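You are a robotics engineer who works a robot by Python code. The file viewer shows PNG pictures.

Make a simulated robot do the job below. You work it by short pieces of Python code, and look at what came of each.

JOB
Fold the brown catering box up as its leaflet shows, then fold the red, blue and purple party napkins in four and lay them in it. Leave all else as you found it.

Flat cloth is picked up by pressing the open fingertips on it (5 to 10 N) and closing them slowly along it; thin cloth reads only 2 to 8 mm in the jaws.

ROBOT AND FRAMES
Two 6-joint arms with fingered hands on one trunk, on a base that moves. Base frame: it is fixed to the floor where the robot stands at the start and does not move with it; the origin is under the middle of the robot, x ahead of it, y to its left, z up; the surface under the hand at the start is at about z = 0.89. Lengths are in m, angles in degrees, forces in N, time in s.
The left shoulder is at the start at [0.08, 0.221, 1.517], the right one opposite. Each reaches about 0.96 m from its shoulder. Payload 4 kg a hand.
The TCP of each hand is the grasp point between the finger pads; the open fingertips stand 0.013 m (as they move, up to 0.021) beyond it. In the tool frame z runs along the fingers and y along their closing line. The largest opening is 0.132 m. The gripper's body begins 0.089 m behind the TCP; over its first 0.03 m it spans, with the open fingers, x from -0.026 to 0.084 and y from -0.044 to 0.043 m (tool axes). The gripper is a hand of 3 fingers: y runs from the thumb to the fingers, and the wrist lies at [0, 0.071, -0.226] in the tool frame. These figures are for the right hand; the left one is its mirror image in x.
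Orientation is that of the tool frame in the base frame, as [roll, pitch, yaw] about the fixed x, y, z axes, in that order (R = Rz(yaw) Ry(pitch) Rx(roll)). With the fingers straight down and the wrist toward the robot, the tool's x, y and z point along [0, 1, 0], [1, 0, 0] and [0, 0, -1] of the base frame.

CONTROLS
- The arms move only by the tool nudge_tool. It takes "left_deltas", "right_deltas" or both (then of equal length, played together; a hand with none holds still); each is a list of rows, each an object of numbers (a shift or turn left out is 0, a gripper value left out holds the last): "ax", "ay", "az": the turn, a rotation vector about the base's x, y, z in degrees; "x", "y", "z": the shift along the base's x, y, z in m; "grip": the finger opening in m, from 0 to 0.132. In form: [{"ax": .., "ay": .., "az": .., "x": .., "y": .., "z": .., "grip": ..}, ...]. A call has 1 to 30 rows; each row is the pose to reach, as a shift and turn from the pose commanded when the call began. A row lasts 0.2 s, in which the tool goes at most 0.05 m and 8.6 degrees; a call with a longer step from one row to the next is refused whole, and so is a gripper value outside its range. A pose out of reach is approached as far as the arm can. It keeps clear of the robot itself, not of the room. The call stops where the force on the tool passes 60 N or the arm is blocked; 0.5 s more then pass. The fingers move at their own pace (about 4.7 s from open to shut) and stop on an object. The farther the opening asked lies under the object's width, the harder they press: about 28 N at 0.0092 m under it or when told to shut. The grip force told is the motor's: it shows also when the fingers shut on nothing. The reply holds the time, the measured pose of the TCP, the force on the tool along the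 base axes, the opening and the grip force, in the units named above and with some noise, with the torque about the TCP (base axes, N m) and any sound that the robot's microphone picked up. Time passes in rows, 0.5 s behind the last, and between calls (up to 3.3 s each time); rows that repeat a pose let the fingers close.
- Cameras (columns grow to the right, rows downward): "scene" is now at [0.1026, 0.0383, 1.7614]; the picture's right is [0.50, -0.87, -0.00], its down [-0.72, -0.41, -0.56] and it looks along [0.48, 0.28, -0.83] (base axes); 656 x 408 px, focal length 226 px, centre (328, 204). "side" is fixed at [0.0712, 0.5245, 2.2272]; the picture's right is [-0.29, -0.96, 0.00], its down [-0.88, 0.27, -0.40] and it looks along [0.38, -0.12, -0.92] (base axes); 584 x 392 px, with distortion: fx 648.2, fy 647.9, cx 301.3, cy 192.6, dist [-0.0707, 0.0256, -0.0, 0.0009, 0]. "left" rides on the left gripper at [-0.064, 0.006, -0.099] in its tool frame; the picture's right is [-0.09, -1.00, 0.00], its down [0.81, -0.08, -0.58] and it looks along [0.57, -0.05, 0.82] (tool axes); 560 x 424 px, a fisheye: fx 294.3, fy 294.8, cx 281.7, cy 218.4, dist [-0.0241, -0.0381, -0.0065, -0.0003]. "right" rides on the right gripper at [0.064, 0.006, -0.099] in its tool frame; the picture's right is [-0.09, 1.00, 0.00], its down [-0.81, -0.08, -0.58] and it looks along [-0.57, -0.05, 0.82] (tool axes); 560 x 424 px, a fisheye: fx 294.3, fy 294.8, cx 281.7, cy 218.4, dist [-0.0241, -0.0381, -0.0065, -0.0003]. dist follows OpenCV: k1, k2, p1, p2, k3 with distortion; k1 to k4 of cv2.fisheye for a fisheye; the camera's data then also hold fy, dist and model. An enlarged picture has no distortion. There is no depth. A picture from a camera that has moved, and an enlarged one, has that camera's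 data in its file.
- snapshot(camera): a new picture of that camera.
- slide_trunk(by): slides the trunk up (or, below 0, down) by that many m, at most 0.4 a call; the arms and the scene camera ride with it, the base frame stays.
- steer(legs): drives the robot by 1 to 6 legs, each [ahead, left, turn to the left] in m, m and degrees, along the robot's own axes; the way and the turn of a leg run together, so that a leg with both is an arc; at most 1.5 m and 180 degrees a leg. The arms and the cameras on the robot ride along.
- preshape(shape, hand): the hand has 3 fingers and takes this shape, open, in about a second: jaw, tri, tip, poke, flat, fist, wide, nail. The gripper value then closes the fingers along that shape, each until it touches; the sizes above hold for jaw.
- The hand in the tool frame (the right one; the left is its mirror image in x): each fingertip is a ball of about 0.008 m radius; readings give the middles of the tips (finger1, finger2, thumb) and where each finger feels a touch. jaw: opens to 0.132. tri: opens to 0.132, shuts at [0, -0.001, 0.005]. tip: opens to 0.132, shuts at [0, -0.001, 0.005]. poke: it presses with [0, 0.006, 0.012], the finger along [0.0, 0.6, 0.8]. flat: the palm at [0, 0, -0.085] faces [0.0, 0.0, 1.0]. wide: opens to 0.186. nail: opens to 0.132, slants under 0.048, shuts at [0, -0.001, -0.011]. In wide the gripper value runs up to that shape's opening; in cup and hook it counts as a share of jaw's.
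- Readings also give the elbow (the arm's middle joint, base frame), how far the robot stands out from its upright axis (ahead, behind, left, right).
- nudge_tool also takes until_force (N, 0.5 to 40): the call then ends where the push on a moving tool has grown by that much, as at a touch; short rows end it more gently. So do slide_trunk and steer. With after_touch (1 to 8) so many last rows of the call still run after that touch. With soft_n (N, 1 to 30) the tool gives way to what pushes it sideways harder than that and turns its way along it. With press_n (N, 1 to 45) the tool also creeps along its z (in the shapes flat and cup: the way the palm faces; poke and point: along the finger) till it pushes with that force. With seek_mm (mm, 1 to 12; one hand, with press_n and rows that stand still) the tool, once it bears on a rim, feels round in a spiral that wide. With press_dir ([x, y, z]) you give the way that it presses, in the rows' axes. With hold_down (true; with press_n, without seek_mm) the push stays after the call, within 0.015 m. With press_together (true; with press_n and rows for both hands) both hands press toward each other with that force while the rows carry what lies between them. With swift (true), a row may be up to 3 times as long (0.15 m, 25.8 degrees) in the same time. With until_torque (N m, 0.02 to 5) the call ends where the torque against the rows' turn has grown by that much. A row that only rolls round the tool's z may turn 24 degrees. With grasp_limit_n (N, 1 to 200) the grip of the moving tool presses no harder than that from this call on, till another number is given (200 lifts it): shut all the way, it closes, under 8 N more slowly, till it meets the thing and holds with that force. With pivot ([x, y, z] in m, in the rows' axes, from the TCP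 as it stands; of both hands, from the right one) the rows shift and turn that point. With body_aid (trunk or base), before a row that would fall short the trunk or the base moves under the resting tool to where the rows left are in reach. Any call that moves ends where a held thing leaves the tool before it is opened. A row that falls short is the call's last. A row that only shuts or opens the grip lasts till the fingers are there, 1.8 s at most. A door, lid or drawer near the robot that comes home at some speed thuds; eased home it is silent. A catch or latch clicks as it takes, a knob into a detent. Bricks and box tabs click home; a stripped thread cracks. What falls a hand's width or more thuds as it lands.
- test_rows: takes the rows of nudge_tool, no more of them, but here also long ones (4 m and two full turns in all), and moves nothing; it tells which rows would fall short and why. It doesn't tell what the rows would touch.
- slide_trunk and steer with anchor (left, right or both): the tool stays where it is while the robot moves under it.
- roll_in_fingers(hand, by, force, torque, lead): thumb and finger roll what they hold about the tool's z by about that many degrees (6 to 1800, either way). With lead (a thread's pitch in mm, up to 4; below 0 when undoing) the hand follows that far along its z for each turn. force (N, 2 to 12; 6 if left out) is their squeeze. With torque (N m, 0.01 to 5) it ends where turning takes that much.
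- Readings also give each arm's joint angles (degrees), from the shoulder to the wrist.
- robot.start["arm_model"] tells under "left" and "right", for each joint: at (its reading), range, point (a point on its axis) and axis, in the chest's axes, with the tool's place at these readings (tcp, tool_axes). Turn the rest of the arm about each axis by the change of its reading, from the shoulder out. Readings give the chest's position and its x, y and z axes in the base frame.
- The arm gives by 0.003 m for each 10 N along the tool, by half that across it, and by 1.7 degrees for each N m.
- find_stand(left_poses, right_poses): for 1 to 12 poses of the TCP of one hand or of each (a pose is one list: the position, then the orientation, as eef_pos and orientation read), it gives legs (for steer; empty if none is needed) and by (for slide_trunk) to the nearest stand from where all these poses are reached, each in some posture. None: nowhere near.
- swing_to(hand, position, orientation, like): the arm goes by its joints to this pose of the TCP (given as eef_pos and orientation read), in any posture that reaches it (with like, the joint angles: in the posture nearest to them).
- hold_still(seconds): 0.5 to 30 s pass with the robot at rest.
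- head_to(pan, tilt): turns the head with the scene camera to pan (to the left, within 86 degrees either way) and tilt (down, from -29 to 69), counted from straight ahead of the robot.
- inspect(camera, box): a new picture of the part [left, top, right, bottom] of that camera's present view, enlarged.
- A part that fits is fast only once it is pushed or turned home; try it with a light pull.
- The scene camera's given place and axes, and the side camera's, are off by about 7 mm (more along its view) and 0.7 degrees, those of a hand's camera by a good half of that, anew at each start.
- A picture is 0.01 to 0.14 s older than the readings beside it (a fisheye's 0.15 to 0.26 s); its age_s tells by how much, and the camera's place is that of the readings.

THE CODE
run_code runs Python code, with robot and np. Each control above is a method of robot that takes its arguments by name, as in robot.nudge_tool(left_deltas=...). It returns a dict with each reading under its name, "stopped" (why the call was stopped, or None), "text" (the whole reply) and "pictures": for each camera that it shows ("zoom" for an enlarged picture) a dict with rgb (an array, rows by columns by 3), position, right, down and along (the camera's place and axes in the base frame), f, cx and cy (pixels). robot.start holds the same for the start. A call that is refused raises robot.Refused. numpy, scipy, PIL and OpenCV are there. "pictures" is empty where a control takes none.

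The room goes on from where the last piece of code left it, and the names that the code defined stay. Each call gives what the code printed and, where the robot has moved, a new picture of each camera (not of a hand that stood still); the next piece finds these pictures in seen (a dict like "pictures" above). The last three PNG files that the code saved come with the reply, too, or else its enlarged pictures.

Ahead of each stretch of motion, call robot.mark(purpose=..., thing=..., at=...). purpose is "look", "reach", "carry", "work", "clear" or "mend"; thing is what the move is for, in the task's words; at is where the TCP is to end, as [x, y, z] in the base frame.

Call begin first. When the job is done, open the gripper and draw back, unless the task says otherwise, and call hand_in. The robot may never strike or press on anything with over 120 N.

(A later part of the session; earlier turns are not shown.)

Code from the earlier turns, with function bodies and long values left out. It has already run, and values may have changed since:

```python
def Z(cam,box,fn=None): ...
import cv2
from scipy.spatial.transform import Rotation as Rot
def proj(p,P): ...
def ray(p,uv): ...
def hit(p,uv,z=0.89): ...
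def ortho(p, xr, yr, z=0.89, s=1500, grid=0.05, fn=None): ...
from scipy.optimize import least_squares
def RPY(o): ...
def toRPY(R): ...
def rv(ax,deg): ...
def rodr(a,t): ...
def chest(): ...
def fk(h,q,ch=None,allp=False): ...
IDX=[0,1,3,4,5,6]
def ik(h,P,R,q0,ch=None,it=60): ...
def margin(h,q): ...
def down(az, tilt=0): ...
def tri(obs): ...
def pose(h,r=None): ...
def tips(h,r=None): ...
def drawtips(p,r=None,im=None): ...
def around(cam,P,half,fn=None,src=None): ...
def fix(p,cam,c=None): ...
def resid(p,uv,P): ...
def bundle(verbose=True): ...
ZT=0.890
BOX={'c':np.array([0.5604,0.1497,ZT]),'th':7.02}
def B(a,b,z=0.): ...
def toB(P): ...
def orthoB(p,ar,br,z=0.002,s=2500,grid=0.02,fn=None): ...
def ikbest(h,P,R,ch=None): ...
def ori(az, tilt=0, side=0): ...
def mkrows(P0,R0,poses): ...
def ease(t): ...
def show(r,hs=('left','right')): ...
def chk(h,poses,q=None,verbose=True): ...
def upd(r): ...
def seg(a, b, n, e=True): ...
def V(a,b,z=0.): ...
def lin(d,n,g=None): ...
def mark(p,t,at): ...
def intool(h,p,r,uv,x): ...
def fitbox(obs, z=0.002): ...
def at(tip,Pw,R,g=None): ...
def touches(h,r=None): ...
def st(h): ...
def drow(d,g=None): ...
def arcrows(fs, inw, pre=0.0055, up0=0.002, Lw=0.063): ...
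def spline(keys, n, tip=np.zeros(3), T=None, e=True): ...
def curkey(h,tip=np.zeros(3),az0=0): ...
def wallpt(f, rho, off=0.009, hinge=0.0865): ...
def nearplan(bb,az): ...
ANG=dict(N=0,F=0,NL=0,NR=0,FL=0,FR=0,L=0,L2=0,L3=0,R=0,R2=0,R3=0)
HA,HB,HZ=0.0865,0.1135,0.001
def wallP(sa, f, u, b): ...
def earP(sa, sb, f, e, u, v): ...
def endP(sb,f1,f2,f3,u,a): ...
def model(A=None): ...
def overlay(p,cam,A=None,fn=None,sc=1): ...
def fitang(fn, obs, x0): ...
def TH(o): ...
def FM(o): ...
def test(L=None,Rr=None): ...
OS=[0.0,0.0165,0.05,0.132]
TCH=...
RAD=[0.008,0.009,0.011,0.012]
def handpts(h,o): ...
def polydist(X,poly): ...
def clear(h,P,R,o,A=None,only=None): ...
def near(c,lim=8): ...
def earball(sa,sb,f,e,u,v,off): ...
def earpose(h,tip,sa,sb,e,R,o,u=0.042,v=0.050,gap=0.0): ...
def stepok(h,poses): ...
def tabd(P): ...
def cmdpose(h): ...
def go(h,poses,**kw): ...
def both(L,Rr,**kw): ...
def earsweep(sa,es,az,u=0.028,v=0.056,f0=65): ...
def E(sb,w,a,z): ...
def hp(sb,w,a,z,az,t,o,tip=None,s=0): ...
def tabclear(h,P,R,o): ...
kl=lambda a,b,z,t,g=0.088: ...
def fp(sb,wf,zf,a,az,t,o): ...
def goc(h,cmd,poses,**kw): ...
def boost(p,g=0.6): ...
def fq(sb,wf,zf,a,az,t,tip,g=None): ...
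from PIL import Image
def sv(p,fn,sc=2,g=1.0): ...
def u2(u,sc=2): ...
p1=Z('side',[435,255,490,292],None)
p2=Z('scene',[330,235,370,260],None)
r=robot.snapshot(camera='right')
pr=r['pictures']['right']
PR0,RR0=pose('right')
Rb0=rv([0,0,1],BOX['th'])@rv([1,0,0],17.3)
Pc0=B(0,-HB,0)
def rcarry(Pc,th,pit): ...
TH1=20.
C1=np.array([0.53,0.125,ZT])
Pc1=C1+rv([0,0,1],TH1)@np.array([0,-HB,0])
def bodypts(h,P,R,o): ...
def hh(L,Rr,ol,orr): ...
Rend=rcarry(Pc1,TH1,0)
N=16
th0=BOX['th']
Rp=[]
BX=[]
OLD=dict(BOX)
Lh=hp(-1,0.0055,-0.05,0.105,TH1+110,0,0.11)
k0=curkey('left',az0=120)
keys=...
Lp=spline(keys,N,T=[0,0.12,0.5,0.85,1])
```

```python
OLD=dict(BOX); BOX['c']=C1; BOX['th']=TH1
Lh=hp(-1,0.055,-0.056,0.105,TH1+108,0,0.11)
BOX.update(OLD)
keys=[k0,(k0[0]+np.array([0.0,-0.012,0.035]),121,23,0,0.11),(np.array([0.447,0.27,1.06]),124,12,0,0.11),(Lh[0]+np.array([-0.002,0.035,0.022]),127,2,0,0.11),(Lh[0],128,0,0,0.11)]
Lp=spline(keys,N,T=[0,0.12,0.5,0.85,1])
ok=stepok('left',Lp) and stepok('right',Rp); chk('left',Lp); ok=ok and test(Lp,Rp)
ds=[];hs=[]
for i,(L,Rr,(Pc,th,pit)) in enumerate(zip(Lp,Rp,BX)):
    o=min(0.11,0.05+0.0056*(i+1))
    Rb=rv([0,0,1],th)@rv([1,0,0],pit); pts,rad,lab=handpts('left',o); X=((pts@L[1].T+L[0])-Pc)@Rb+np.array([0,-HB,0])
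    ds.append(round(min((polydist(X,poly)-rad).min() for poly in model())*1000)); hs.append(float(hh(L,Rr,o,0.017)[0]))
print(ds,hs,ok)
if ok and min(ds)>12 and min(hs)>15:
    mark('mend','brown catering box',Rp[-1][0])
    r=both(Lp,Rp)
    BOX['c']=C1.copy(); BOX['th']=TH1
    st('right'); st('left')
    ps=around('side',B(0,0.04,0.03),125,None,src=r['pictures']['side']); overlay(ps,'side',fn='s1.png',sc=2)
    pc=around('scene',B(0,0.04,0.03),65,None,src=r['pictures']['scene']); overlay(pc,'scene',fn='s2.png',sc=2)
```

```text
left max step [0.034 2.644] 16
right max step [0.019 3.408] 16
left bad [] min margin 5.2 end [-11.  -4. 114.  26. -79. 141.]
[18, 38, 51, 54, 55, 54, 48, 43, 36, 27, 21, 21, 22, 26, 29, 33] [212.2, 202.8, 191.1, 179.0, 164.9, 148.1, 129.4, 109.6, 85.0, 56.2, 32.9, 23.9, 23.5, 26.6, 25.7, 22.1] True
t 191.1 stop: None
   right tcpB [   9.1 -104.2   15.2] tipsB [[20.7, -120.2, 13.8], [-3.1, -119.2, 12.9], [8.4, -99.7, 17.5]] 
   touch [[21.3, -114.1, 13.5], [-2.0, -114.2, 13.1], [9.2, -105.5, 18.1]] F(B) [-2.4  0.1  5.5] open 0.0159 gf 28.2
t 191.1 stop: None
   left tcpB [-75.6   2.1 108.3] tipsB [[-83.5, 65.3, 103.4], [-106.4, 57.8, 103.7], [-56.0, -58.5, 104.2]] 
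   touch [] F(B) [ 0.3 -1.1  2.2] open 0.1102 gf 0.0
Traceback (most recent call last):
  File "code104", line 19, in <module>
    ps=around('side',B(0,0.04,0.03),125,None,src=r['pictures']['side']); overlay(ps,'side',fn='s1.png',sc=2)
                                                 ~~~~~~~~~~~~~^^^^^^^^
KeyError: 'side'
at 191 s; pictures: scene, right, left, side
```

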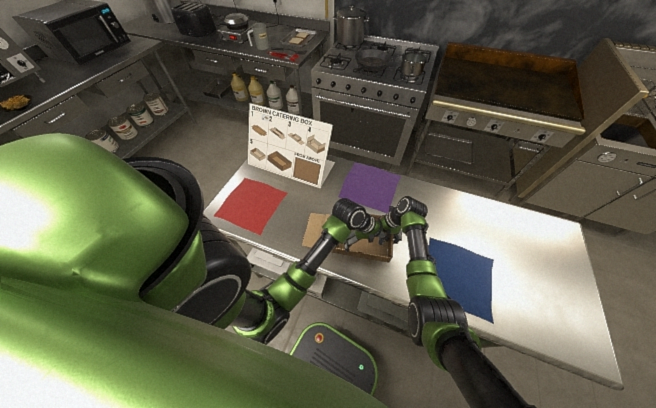

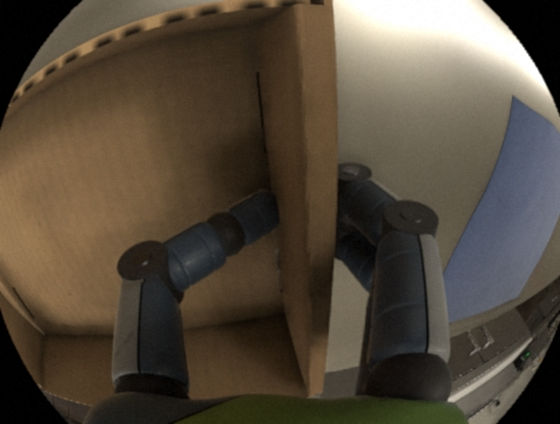

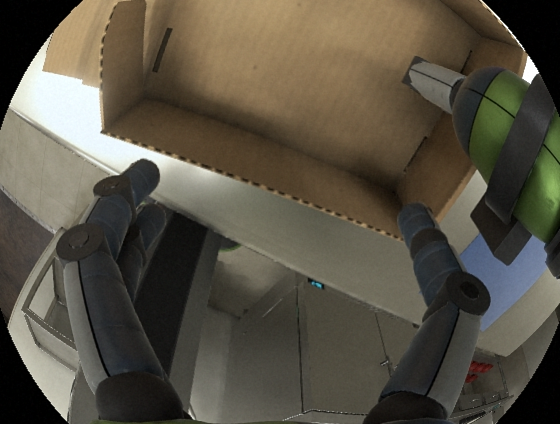

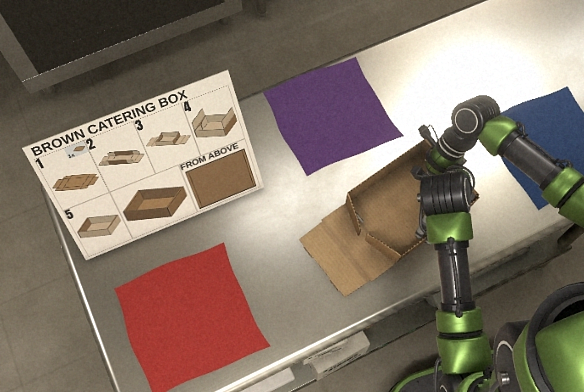

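```python
ps=around('side',B(0,0.04,0.03),115,None); overlay(ps,'side',fn='s1.png',sc=2)
pc=around('scene',B(0,0.04,0.03),60,None); overlay(pc,'scene',fn='s2.png',sc=2)
pl=Z('left',[340,20,560,260]); print(pl['rgb'].shape); overlay(pl,'left',fn='s3.png',sc=2)
```

```text
(560, 560, 3)
at 191 s; pictures: s1.png, s2.png, s3.png
```

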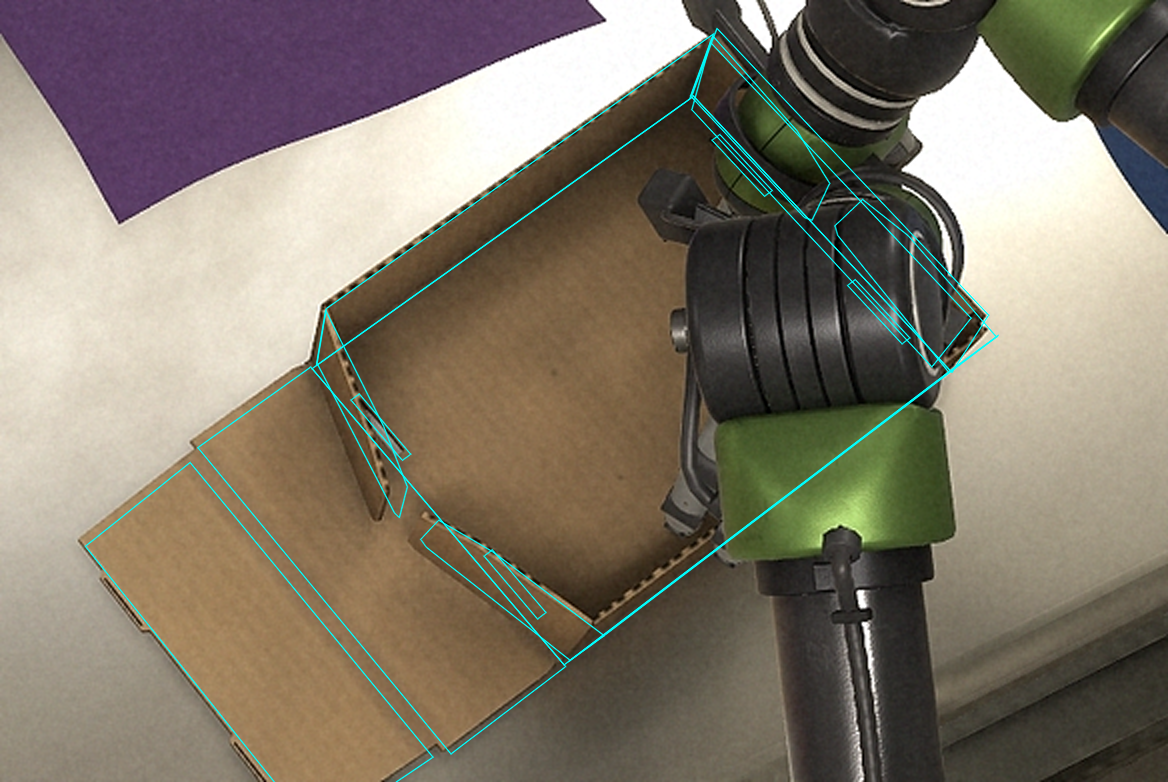

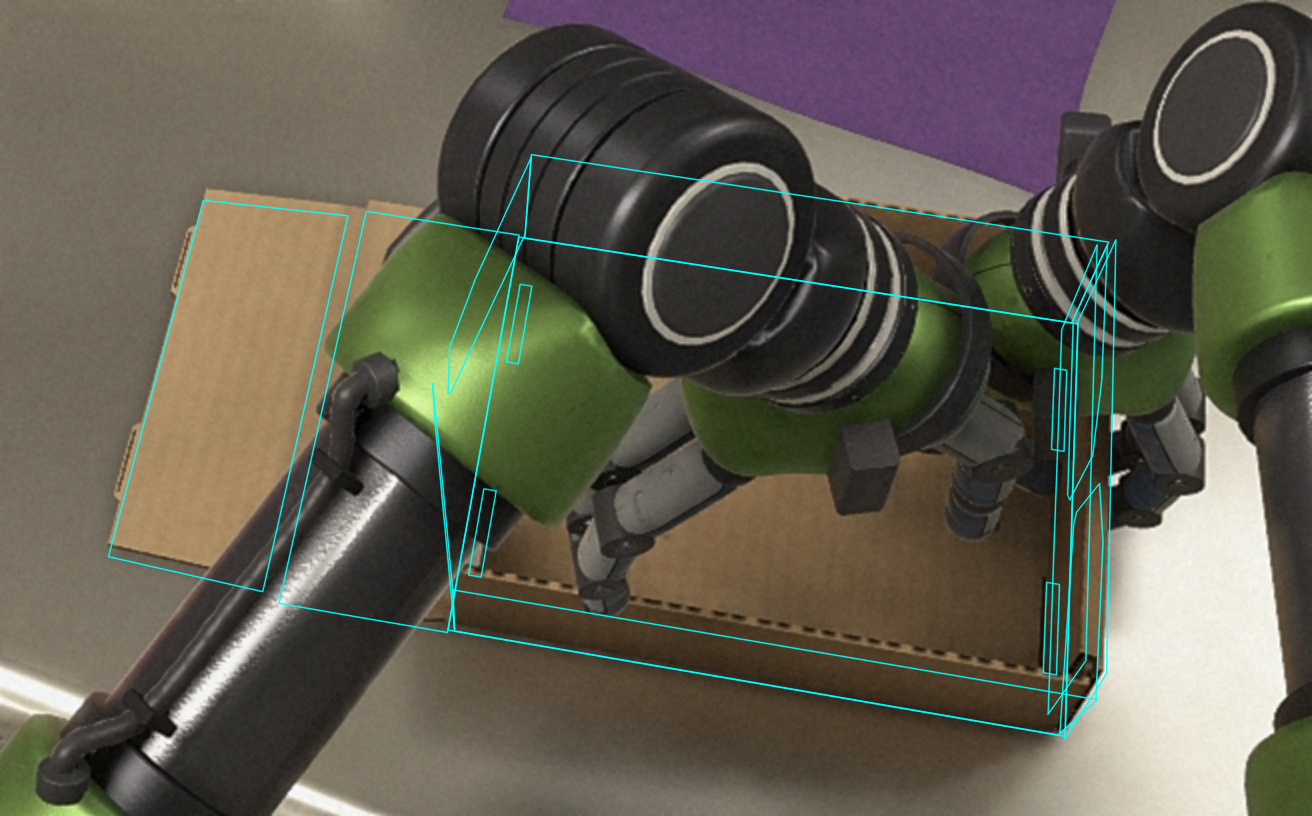

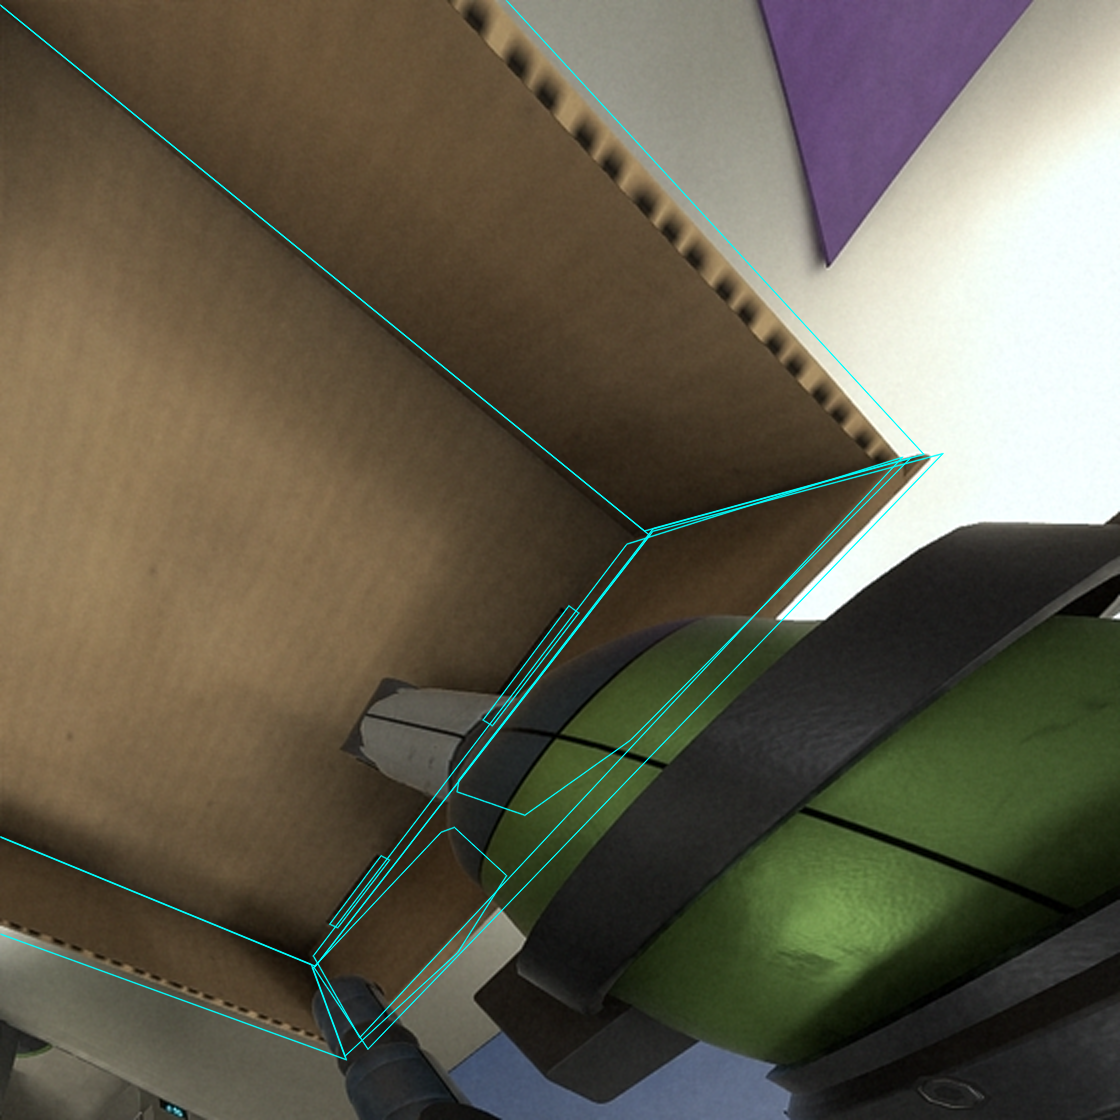

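```python
fs=fix(ps,'side'); fc=fix(pc,'scene')
for k,(a,b) in {'flapF':((80,540),(207,190)),'stepF':((191,443),(370,201))}.items():
    P=tri([(fs,u2(a)),(fc,u2(b))]); print(k,(toB(P)*1000).round(1))
fitbox([(fs,u2((80,540)),(0.0807,0.245)),(fs,u2((191,443)),(0.0875,0.1775)),(fc,u2((207,190)),(0.0807,0.245)),(fc,u2((109,546)),(-0.0807,0.245)),(fc,u2((370,201)),(0.0875,0.1775)),(fc,u2((1042,578)),(-0.028,-0.1047)),(fc,u2((1040,666)),(-0.064,-0.1047))])
p2=around('scene',B(-0.05,-0.11,0.05),16,None); overlay(p2,'scene',fn='s2.png',sc=2)
Image.fromarray(cv2.resize(boost(p2,0.6),None,fx=2,fy=2,interpolation=cv2.INTER_CUBIC)).save('s1.png')
st('right')
```

```text
flapF [ 84.7 244.6   1.4]
stepF [ 92.1 177.3  -0.3]
box [0.5321 0.1262] 19.651094684873065 res mm [0.8 1.5 1.  0.6 1.4 0.9 0.4]
t 191.1 stop: None
   right tcpB [   7.4 -104.6   15.2] tipsB [[19.1, -120.5, 13.8], [-4.7, -119.7, 12.9], [6.6, -100.0, 17.5]] 
   touch [[19.6, -114.4, 13.5], [-3.7, -114.6, 13.1], [7.5, -105.9, 18.1]] F(B) [-2.4  0.1  5.5] open 0.0159 gf 28.2
at 191 s; pictures: s2.png, s1.png
```

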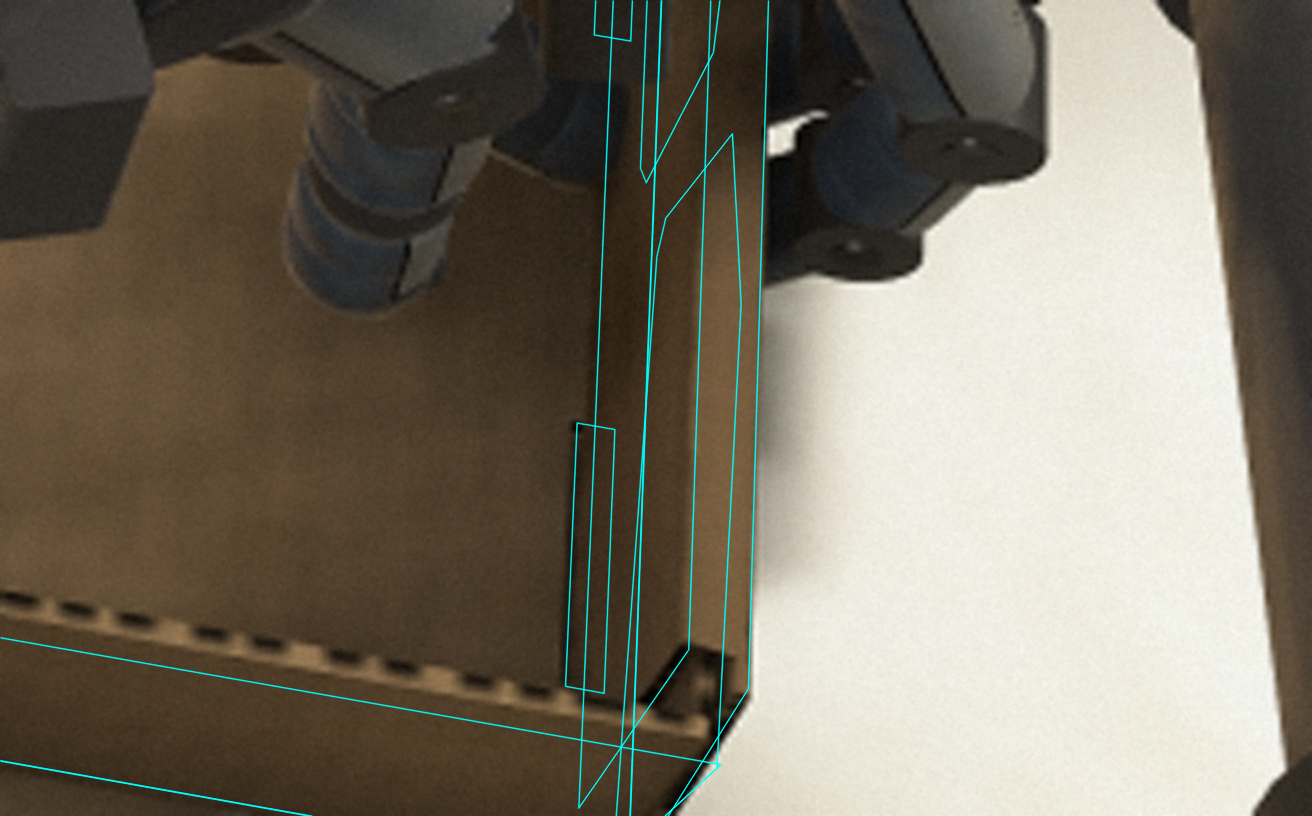

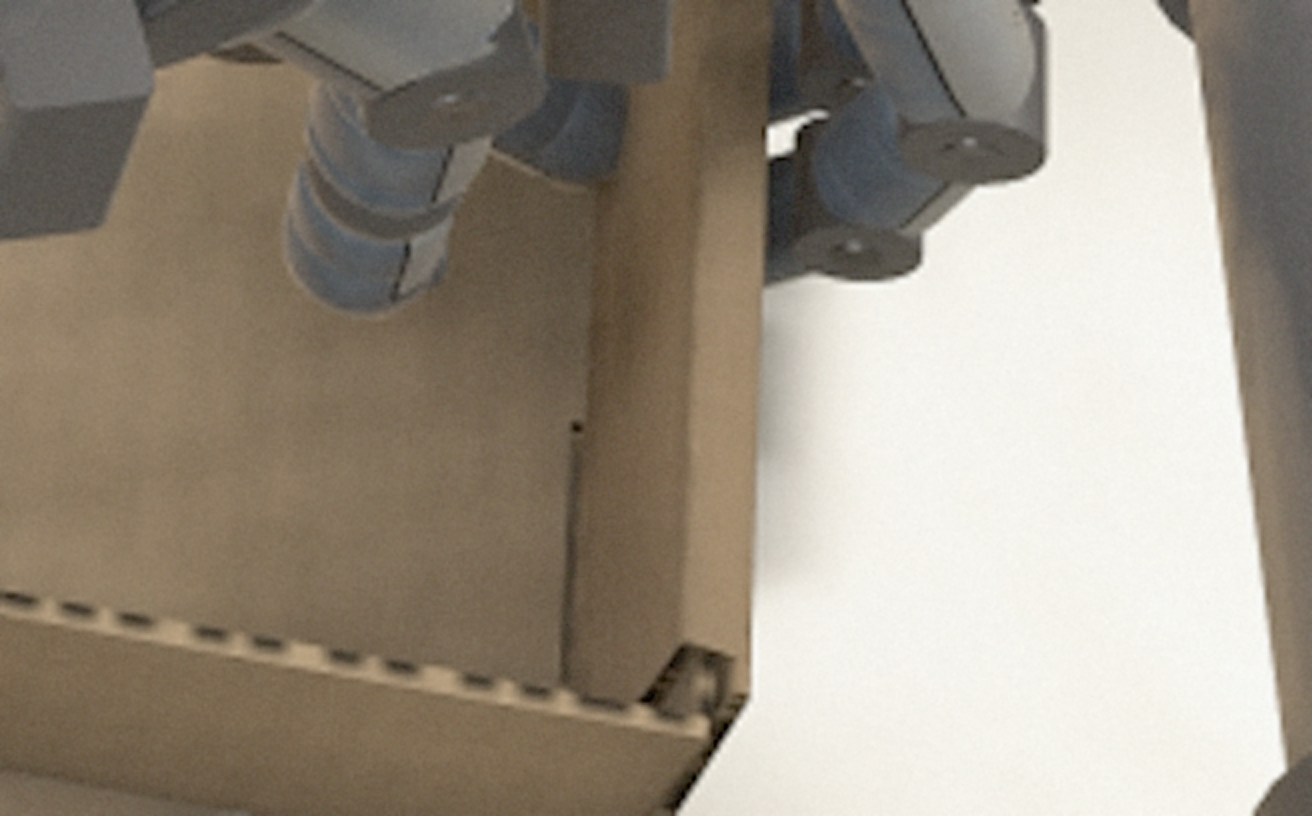

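```python
ANG['N']=89; th=BOX['th']
o=0.11; k0=curkey('left',TH(o),az0=128)
keys=[k0,(E(-1,0.02,-0.054,0.096),th+109,0,0,o),(E(-1,0.0058,-0.053,0.087),th+110,0,0,o),(E(-1,0.0055,-0.053,0.080),th+110,0,0,o)]
Lp=spline(keys,6,TH(o)); PR,RR=pose('right')
print([hh(L,(PR,RR),o,0.016)[0] for L in Lp]); stepok('left',Lp); chk('left',Lp)
mark('reach','brown catering box',Lp[-1][0])
r=upd(robot.nudge_tool(left_deltas=mkrows(*pose('left'),Lp),right_deltas=[dict(x=0,y=0,z=0,grip=0.0)]*len(Lp),grasp_limit_n=10))
st('left'); st('right')
mark('work','brown catering box',Lp[-1][0]-np.array([0,0,0.006]))
r=upd(robot.nudge_tool(left_deltas=[dict(z=0.0)]*12,press_n=22,grasp_limit_n=200))
st('left'); st('right'); print(r['text'])
p2=around('scene',B(-0.05,-0.11,0.05),16,None)
Image.fromarray(cv2.resize(boost(p2,0.6),None,fx=1.5,fy=1.5,interpolation=cv2.INTER_CUBIC)).save('s1.png')
```

```text
[np.float64(18.4), np.float64(13.8), np.float64(11.6), np.float64(11.6), np.float64(12.4), np.float64(13.2)]
left max step [0.014 0.771] 6
left bad [] min margin 25.1 end [-17.  -1. 107.  22. -72. 147.]
t 193.5 stop: None
   left tcpB [-74.7 -48.1  84.6] tipsB [[-84.6, 14.8, 79.6], [-107.3, 6.5, 79.8], [-53.0, -108.0, 80.6]] 
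   touch [] F(B) [ 1.1 -1.8  2.1] open 0.1102 gf 0.0
t 193.5 stop: None
   right tcpB [   7.6 -105.2   15.1] tipsB [[19.3, -121.2, 13.7], [-4.7, -121.1, 12.7], [6.8, -98.3, 14.3]] 
   touch [[20.1, -114.9, 13.3], [-2.8, -114.9, 12.5], [7.4, -105.4, 15.2]] F(B) [-1.4 -0.9  5.1] open 0.0142 gf 9.7
t 196.5 stop: None
   left tcpB [-73.8 -49.8  73.7] tipsB [[-83.3, 12.9, 66.2], [-106.0, 4.8, 66.2], [-52.3, -111.2, 72.2]] 
   touch [[-90.8, 12.5, 64.1], None, [-50.6, -109.4, 65.9]] F(B) [-0.2 -1.2 20.6] open 0.1105 gf 0.1
t 196.5 stop: None
   right tcpB [   7.5 -105.1   15.3] tipsB [[20.0, -120.7, 12.3], [-4.5, -121.5, 13.0], [6.7, -98.3, 14.5]] 
   touch [[19.1, -114.5, 13.3], [-3.5, -114.7, 13.3], [7.1, -104.7, 15.1]] F(B) [ 0.  -1.2  3.7] open 0.0136 gf 9.7
clock: 196.5
left_eef_pos: [0.4793, 0.0545, 0.9637]
left_orientation: [-177.6, 0.4, -140.8]
left_ft_force: [0.2, -1.2, 20.6]
left_mean force: [0.13, -0.39, 15.54]
left_moment: [-0.67, -0.44, -0.18]
left_opening: 0.1105
left_grasp_force: 0.1
left_shape: jaw
left_fingertips: [[-0.012, 0.0625, 0.005], [0.0121, 0.0624, 0.0048], [0.0003, -0.065, 0.0042]]
left_touch: [[-0.0048, 0.0647, 0.0069], -, [-0.0019, -0.0636, 0.0105]]
left_joint angles: [-16.9, -2.5, 0.0, 106.5, 23.5, -68.5, 144.4]
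left_elbow: [0.101, 0.214, 1.141]
right_eef_pos: [0.5745, 0.0297, 0.9053]
right_orientation: [168.6, -0.3, 20.4]
right_ft_force: [0.4, -1.1, 3.7]
right_mean force: [0.03, -1.35, 4.1]
right_moment: [0.0, 0.02, -0.01]
right_opening: 0.0136
right_grasp_force: 9.7
right_shape: jaw
right_fingertips: [[0.0123, 0.0148, 0.0061], [-0.0122, 0.0154, 0.0054], [-0.0007, -0.0069, -0.0006]]
right_touch: [[0.0115, 0.0089, 0.0039], [-0.0111, 0.0088, 0.0038], [-0.0004, -0.0005, 0.0001]]
right_joint angles: [-24.3, 28.5, 0.0, 57.0, 28.7, -83.9, 91.1]
right_elbow: [0.273, -0.134, 1.205]
left joints allow a turn about the tool's z of: [30.0, -20.0]
trunk travel left (down, up): [-0.769, 0.071]
robot x, y, heading: [0.0033, 0.0012, 0.2]
stands out: [0.66, 0.29, 0.31, 0.32]
chest position: [0.0006, 0.0004, 1.5168]
chest axes: [[1.0, 0.0, -0.0003], [0.0, 1.0, -0.0003], [0.0003, 0.0003, 1.0]]
head pan, tilt: [30.0, 55.7]
at 197 s; pictures: scene, left, side, s1.png
```

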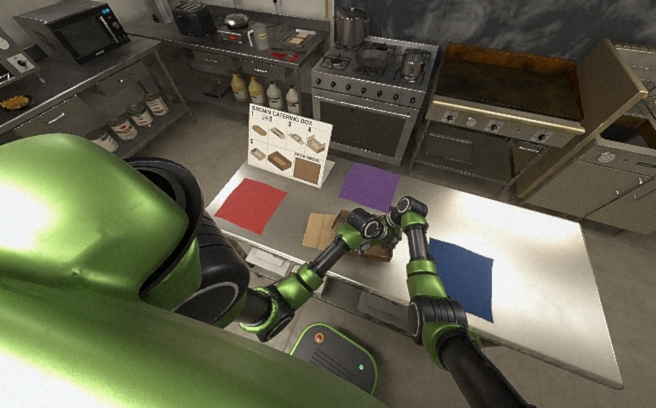

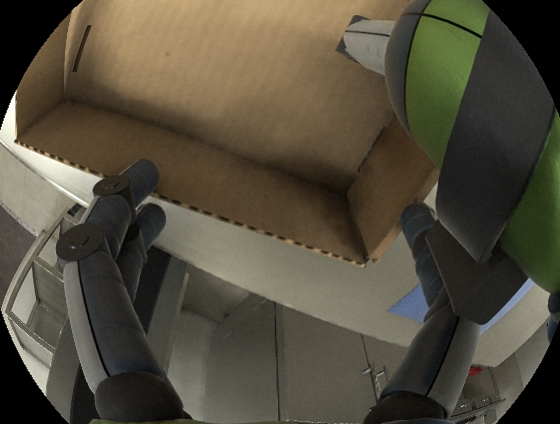

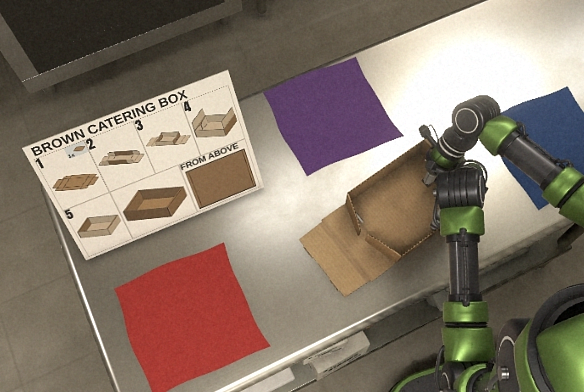

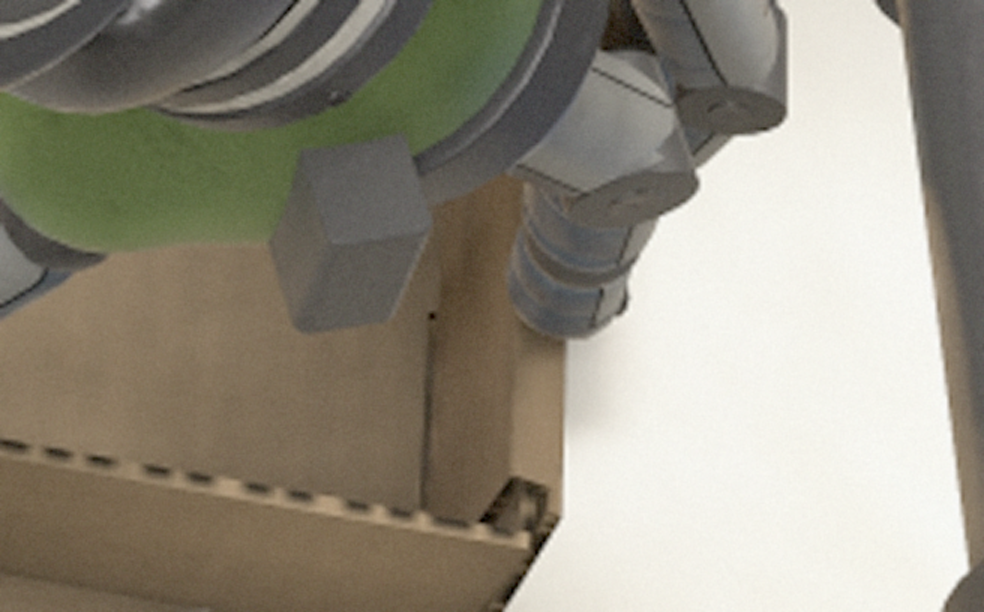

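```python
p3=Z('left',[330,105,420,215]); Image.fromarray(cv2.resize(boost(p3,0.55),None,fx=2,fy=2,interpolation=cv2.INTER_CUBIC)).save('s1.png')
p4=Z('right',[215,50,315,170]); Image.fromarray(cv2.resize(boost(p4,0.55),None,fx=2,fy=2,interpolation=cv2.INTER_CUBIC)).save('s2.png')
p5=Z('right',[240,220,340,340]); Image.fromarray(cv2.resize(boost(p5,0.55),None,fx=2,fy=2,interpolation=cv2.INTER_CUBIC)).save('s3.png')
```

```text
at 197 s; pictures: s1.png, s2.png, s3.png
```

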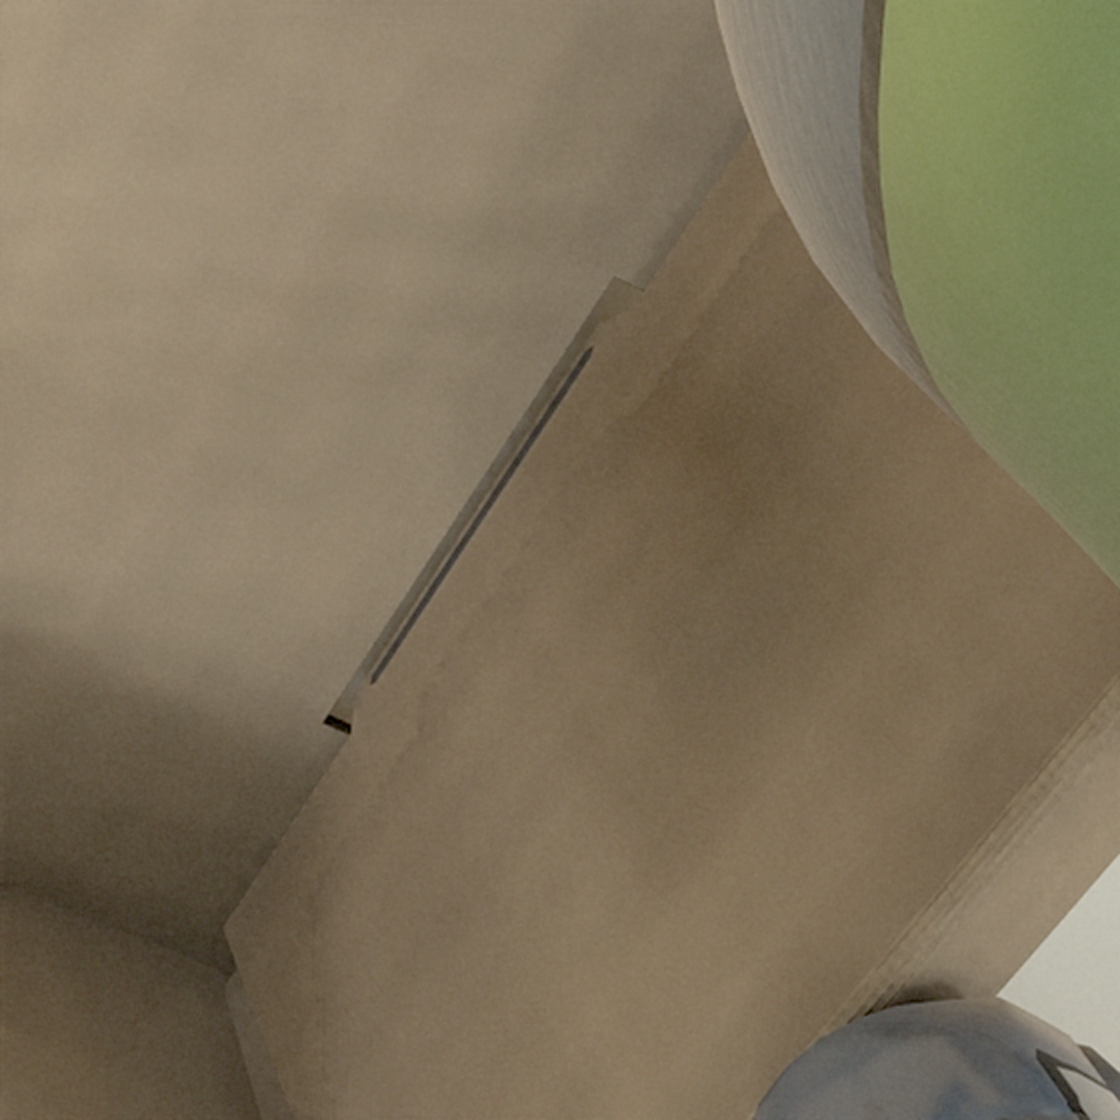

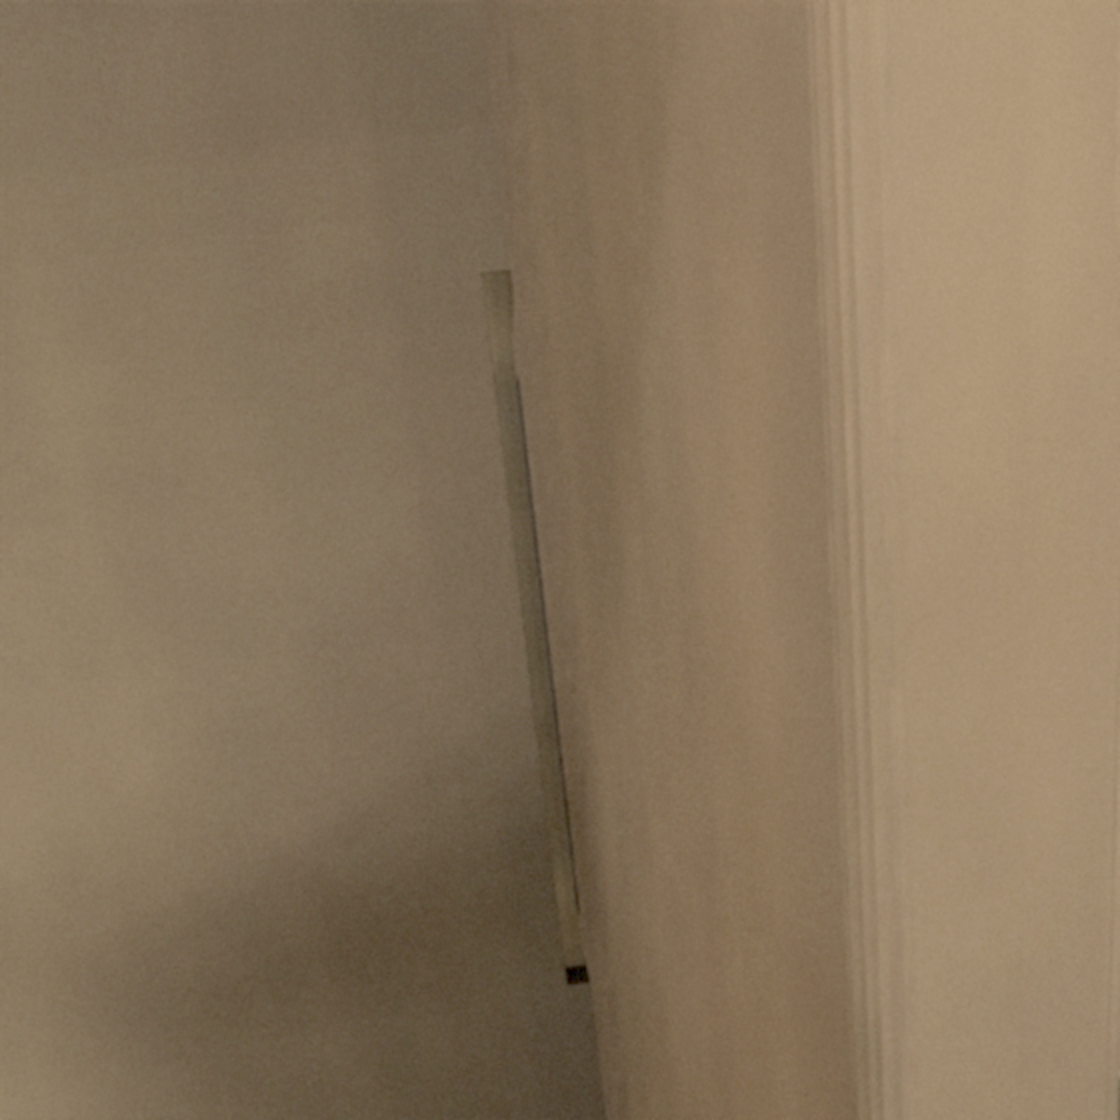

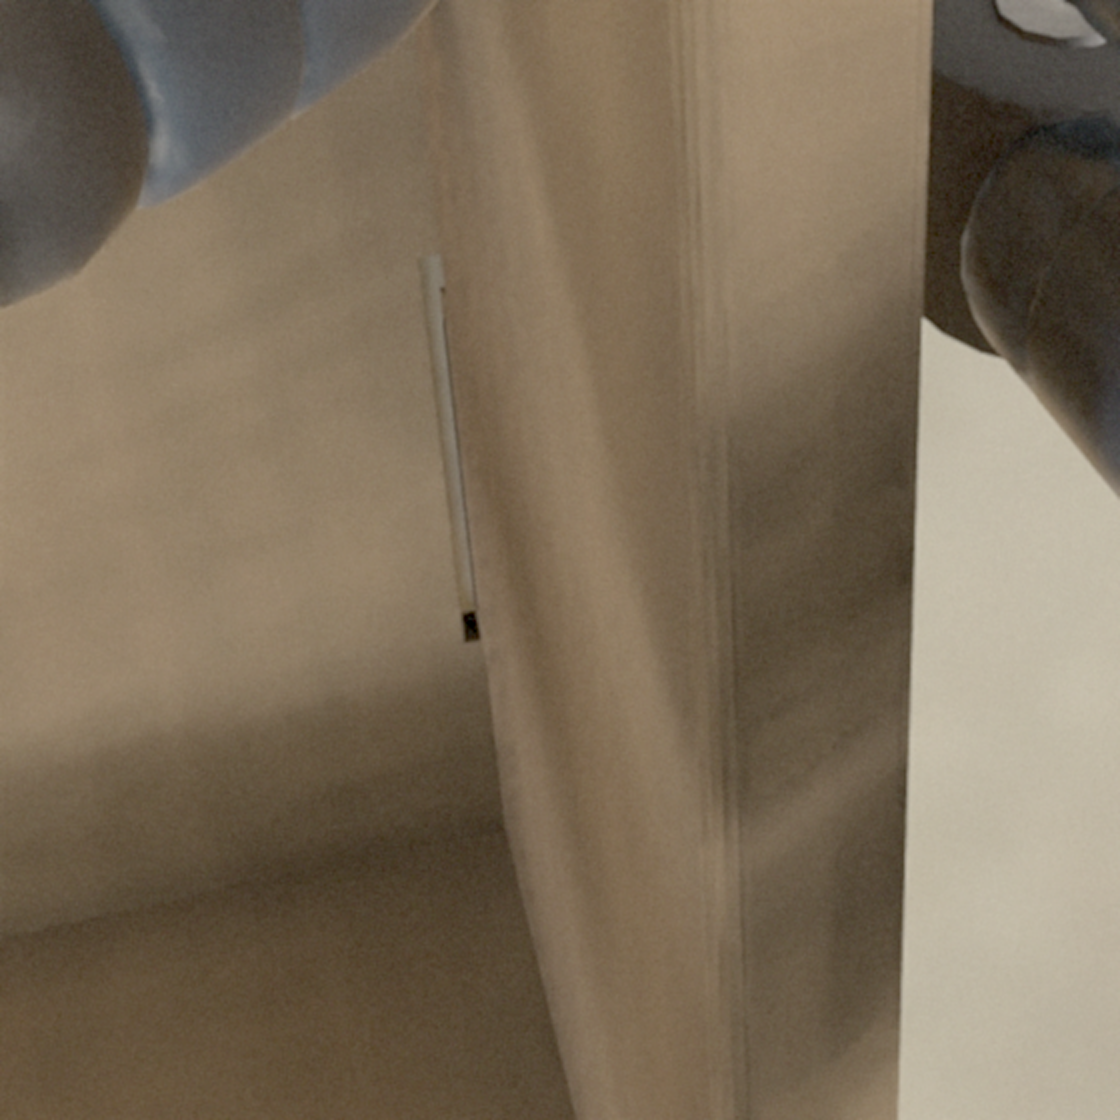

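```python
def align(p,cam,obs):
    f=fix(p,cam)
    def mk(x):
        q=dict(f); M=Rot.from_rotvec(x).as_matrix()@np.c_[f['right'],f['down'],f['along']]; q['right'],q['down'],q['along']=M.T; return q
    s=least_squares(lambda x:np.r_[np.concatenate([proj(mk(x),P)-uv for uv,P in obs]),x*20],np.zeros(3)); print(cam,np.degrees(s.x).round(2),s.fun.round(1)); return mk(s.x)
S1=B(-0.028,-0.1047,0.0022); S2=B(-0.064,-0.1047,0.0022)
ql=align(p3,'left',[(u2((613,278)),S1),(u2((323,721)),S2)]); qr=align(p5,'right',[(u2((418,256)),S1),(u2((464,641)),S2)])
print('cams',(toB(ql['position'])*1000).round(0),(toB(qr['position'])*1000).round(0))
for nm,a,b in (('slot1',(613,278),(418,256)),('slot2',(323,721),(464,641)),('tab1',(593,348),(444,290)),('tab2',(372,683),(476,605)),('corner',(226,930),(508,845))):
    print(nm,(1000*toB(tri([(ql,u2(a)),(qr,u2(b))]))).round(1))
# lines: intersect view planes
def plane(q,a,b):
    o,d1=ray(q,u2(a)); _,d2=ray(q,u2(b)); n=np.cross(d1,d2); n/=np.linalg.norm(n); return toB(o),n@rv([0,0,1],BOX['th'])
for nm,l,r_ in (('tab edge',((593,348),(372,683)),((444,290),(476,605))),('shoulder',((640,290),(352,733)),((441,256),(481,641))),('slot',((613,278),(323,721)),((418,256),(464,641)))):
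    (o1,n1),(o2,n2)=plane(ql,*l),plane(qr,*r_)
    print(nm,(1000*np.linalg.solve(np.array([n1,n2,[1,0,0]]),[n1@o1,n2@o2,-0.046])).round(2))
```

```text
left [ 0.3  -0.41  0.08] [ 1.  -1.7 -1.2  1.9  0.1 -0.1  0. ]
right [ 0.21 -0.31  0.02] [-0.2 -1.3  0.2  1.2  0.1 -0.1  0. ]
cams [-14. -18. 175.] [ 75. -93. 123.]
slot1 [ -28.3 -104.8    2.1]
slot2 [ -63.7 -104.7    2.2]
tab1 [ -32.7 -106.6    1.1]
tab2 [ -59.4 -105.8    3.1]
corner [ -80.1 -105.4    7.1]
tab edge [ -46.   -105.87    3.21]
shoulder [ -46.   -105.74    4.87]
slot [ -46.   -104.72    2.22]
at 197 s; pictures: none, as the robot has not moved
```

```python
p6=around('side',B(0.046,0.246,0.002),14,None); Image.fromarray(cv2.resize(p6['rgb'],None,fx=1.5,fy=1.5,interpolation=cv2.INTER_CUBIC)).save('s1.png')
acc=[Z('left',[348,122,404,184]) for i in range(6)]; p7=acc[0]
im=np.mean([a['rgb'] for a in acc],0); im=((im-im.min())/(np.percentile(im,99.5)-im.min())).clip(0,1)*255
Image.fromarray(cv2.resize(im.astype(np.uint8),None,fx=2,fy=2,interpolation=cv2.INTER_CUBIC)).save('s2.png')
```

```text
at 197 s; pictures: s1.png, s2.png
```

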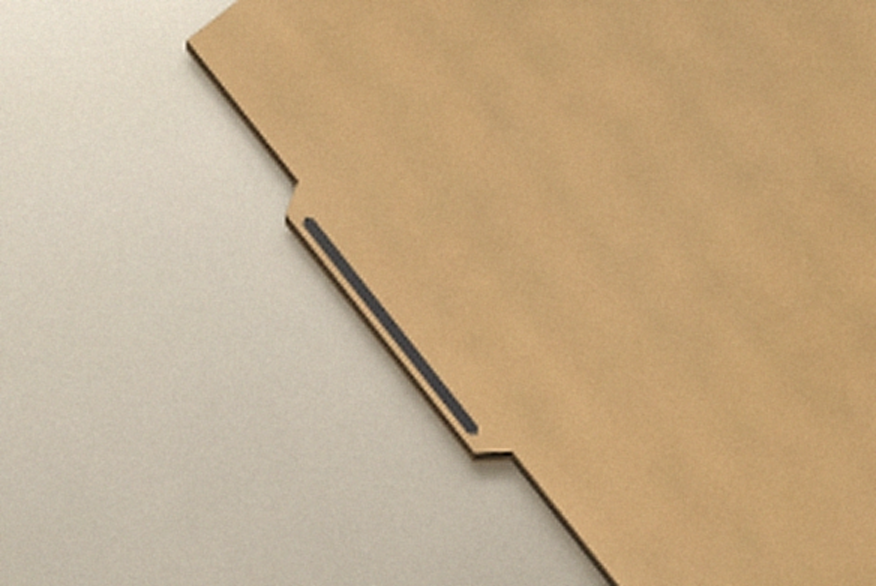

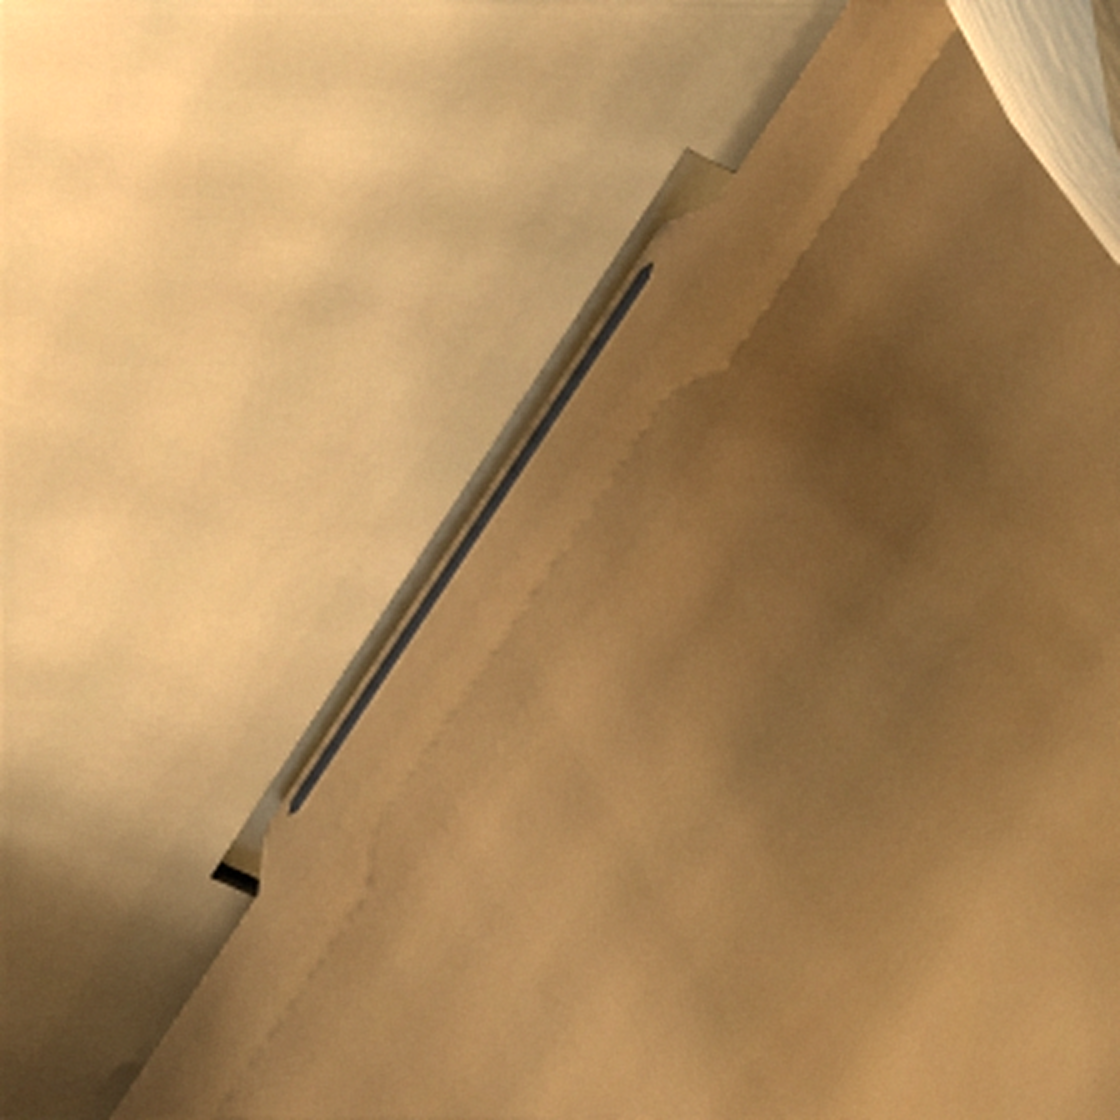

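```python
az=th+110
cmd=hp(-1,0.0055,-0.053,0.0645,az,0,o)
Lp=[hp(-1,0.0057,-0.053,0.071,az,-1,o),hp(-1,0.007,-0.053,0.0765,az,-3.5,o),hp(-1,0.0088,-0.054,0.0765,az,-6,o)]
print([hh(L,pose('right'),o,0.016) for L in Lp])
mark('work','brown catering box',Lp[-1][0]-np.array([0,0,0.004]))
r=goc('left',cmd,Lp); st('left')
r=upd(robot.nudge_tool(left_deltas=[dict(z=0.0)]*10,press_n=26))
st('left'); st('right'); print([k for k in r if 'left' not in k and 'right' not in k])
acc=[Z('left',[335,105,420,200]) for i in range(3)]; p7=acc[0]
im=np.mean([a['rgb'] for a in acc],0); im=((im-im.min())/(np.percentile(im,99.5)-im.min())).clip(0,1)*255
Image.fromarray(cv2.resize(im.astype(np.uint8),None,fx=2,fy=2,interpolation=cv2.INTER_CUBIC)).save('s2.png')
```

```text
[(np.float64(10.2), 'palm', 'ball'), (np.float64(9.2), 'palm', 'ball2'), (np.float64(7.0), 'palm', 'ball2')]
t 197.7 stop: None
   left tcpB [-74.9 -46.7  85.8] tipsB [[-85.1, 16.3, 86.5], [-107.7, 8.0, 86.7], [-54.1, -104.8, 75.4]] 
   touch [None, None, [-48.2, -108.0, 67.9]] F(B) [ 1.1 -3.9  4.9] open 0.1099 gf 0.1
t 200.1 stop: None
   left tcpB [-75.2 -47.4  81.4] tipsB [[-85.1, 15.7, 79.3], [-107.7, 7.4, 79.4], [-52.9, -107.8, 74.2]] 
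   touch [None, None, [-48.2, -111.4, 67.3]] F(B) [-1.9  0.1 24.8] open 0.109 gf 0.1
t 200.1 stop: None
   right tcpB [   7.7 -105.2   15.3] tipsB [[20.2, -120.8, 12.3], [-3.4, -121.7, 12.6], [7.9, -99.0, 15.2]] 
   touch [[19.3, -114.9, 12.0], [-3.1, -115.9, 12.4], [7.4, -105.7, 14.1]] F(B) [ 0.5 -1.1  3.2] open 0.0122 gf 9.9
['stopped', 'text', 'clock', 'robot x, y, heading', 'stands out', 'chest position', 'chest axes', 'head pan, tilt', 'pictures']
at 200 s; pictures: scene, left, side, s2.png
```

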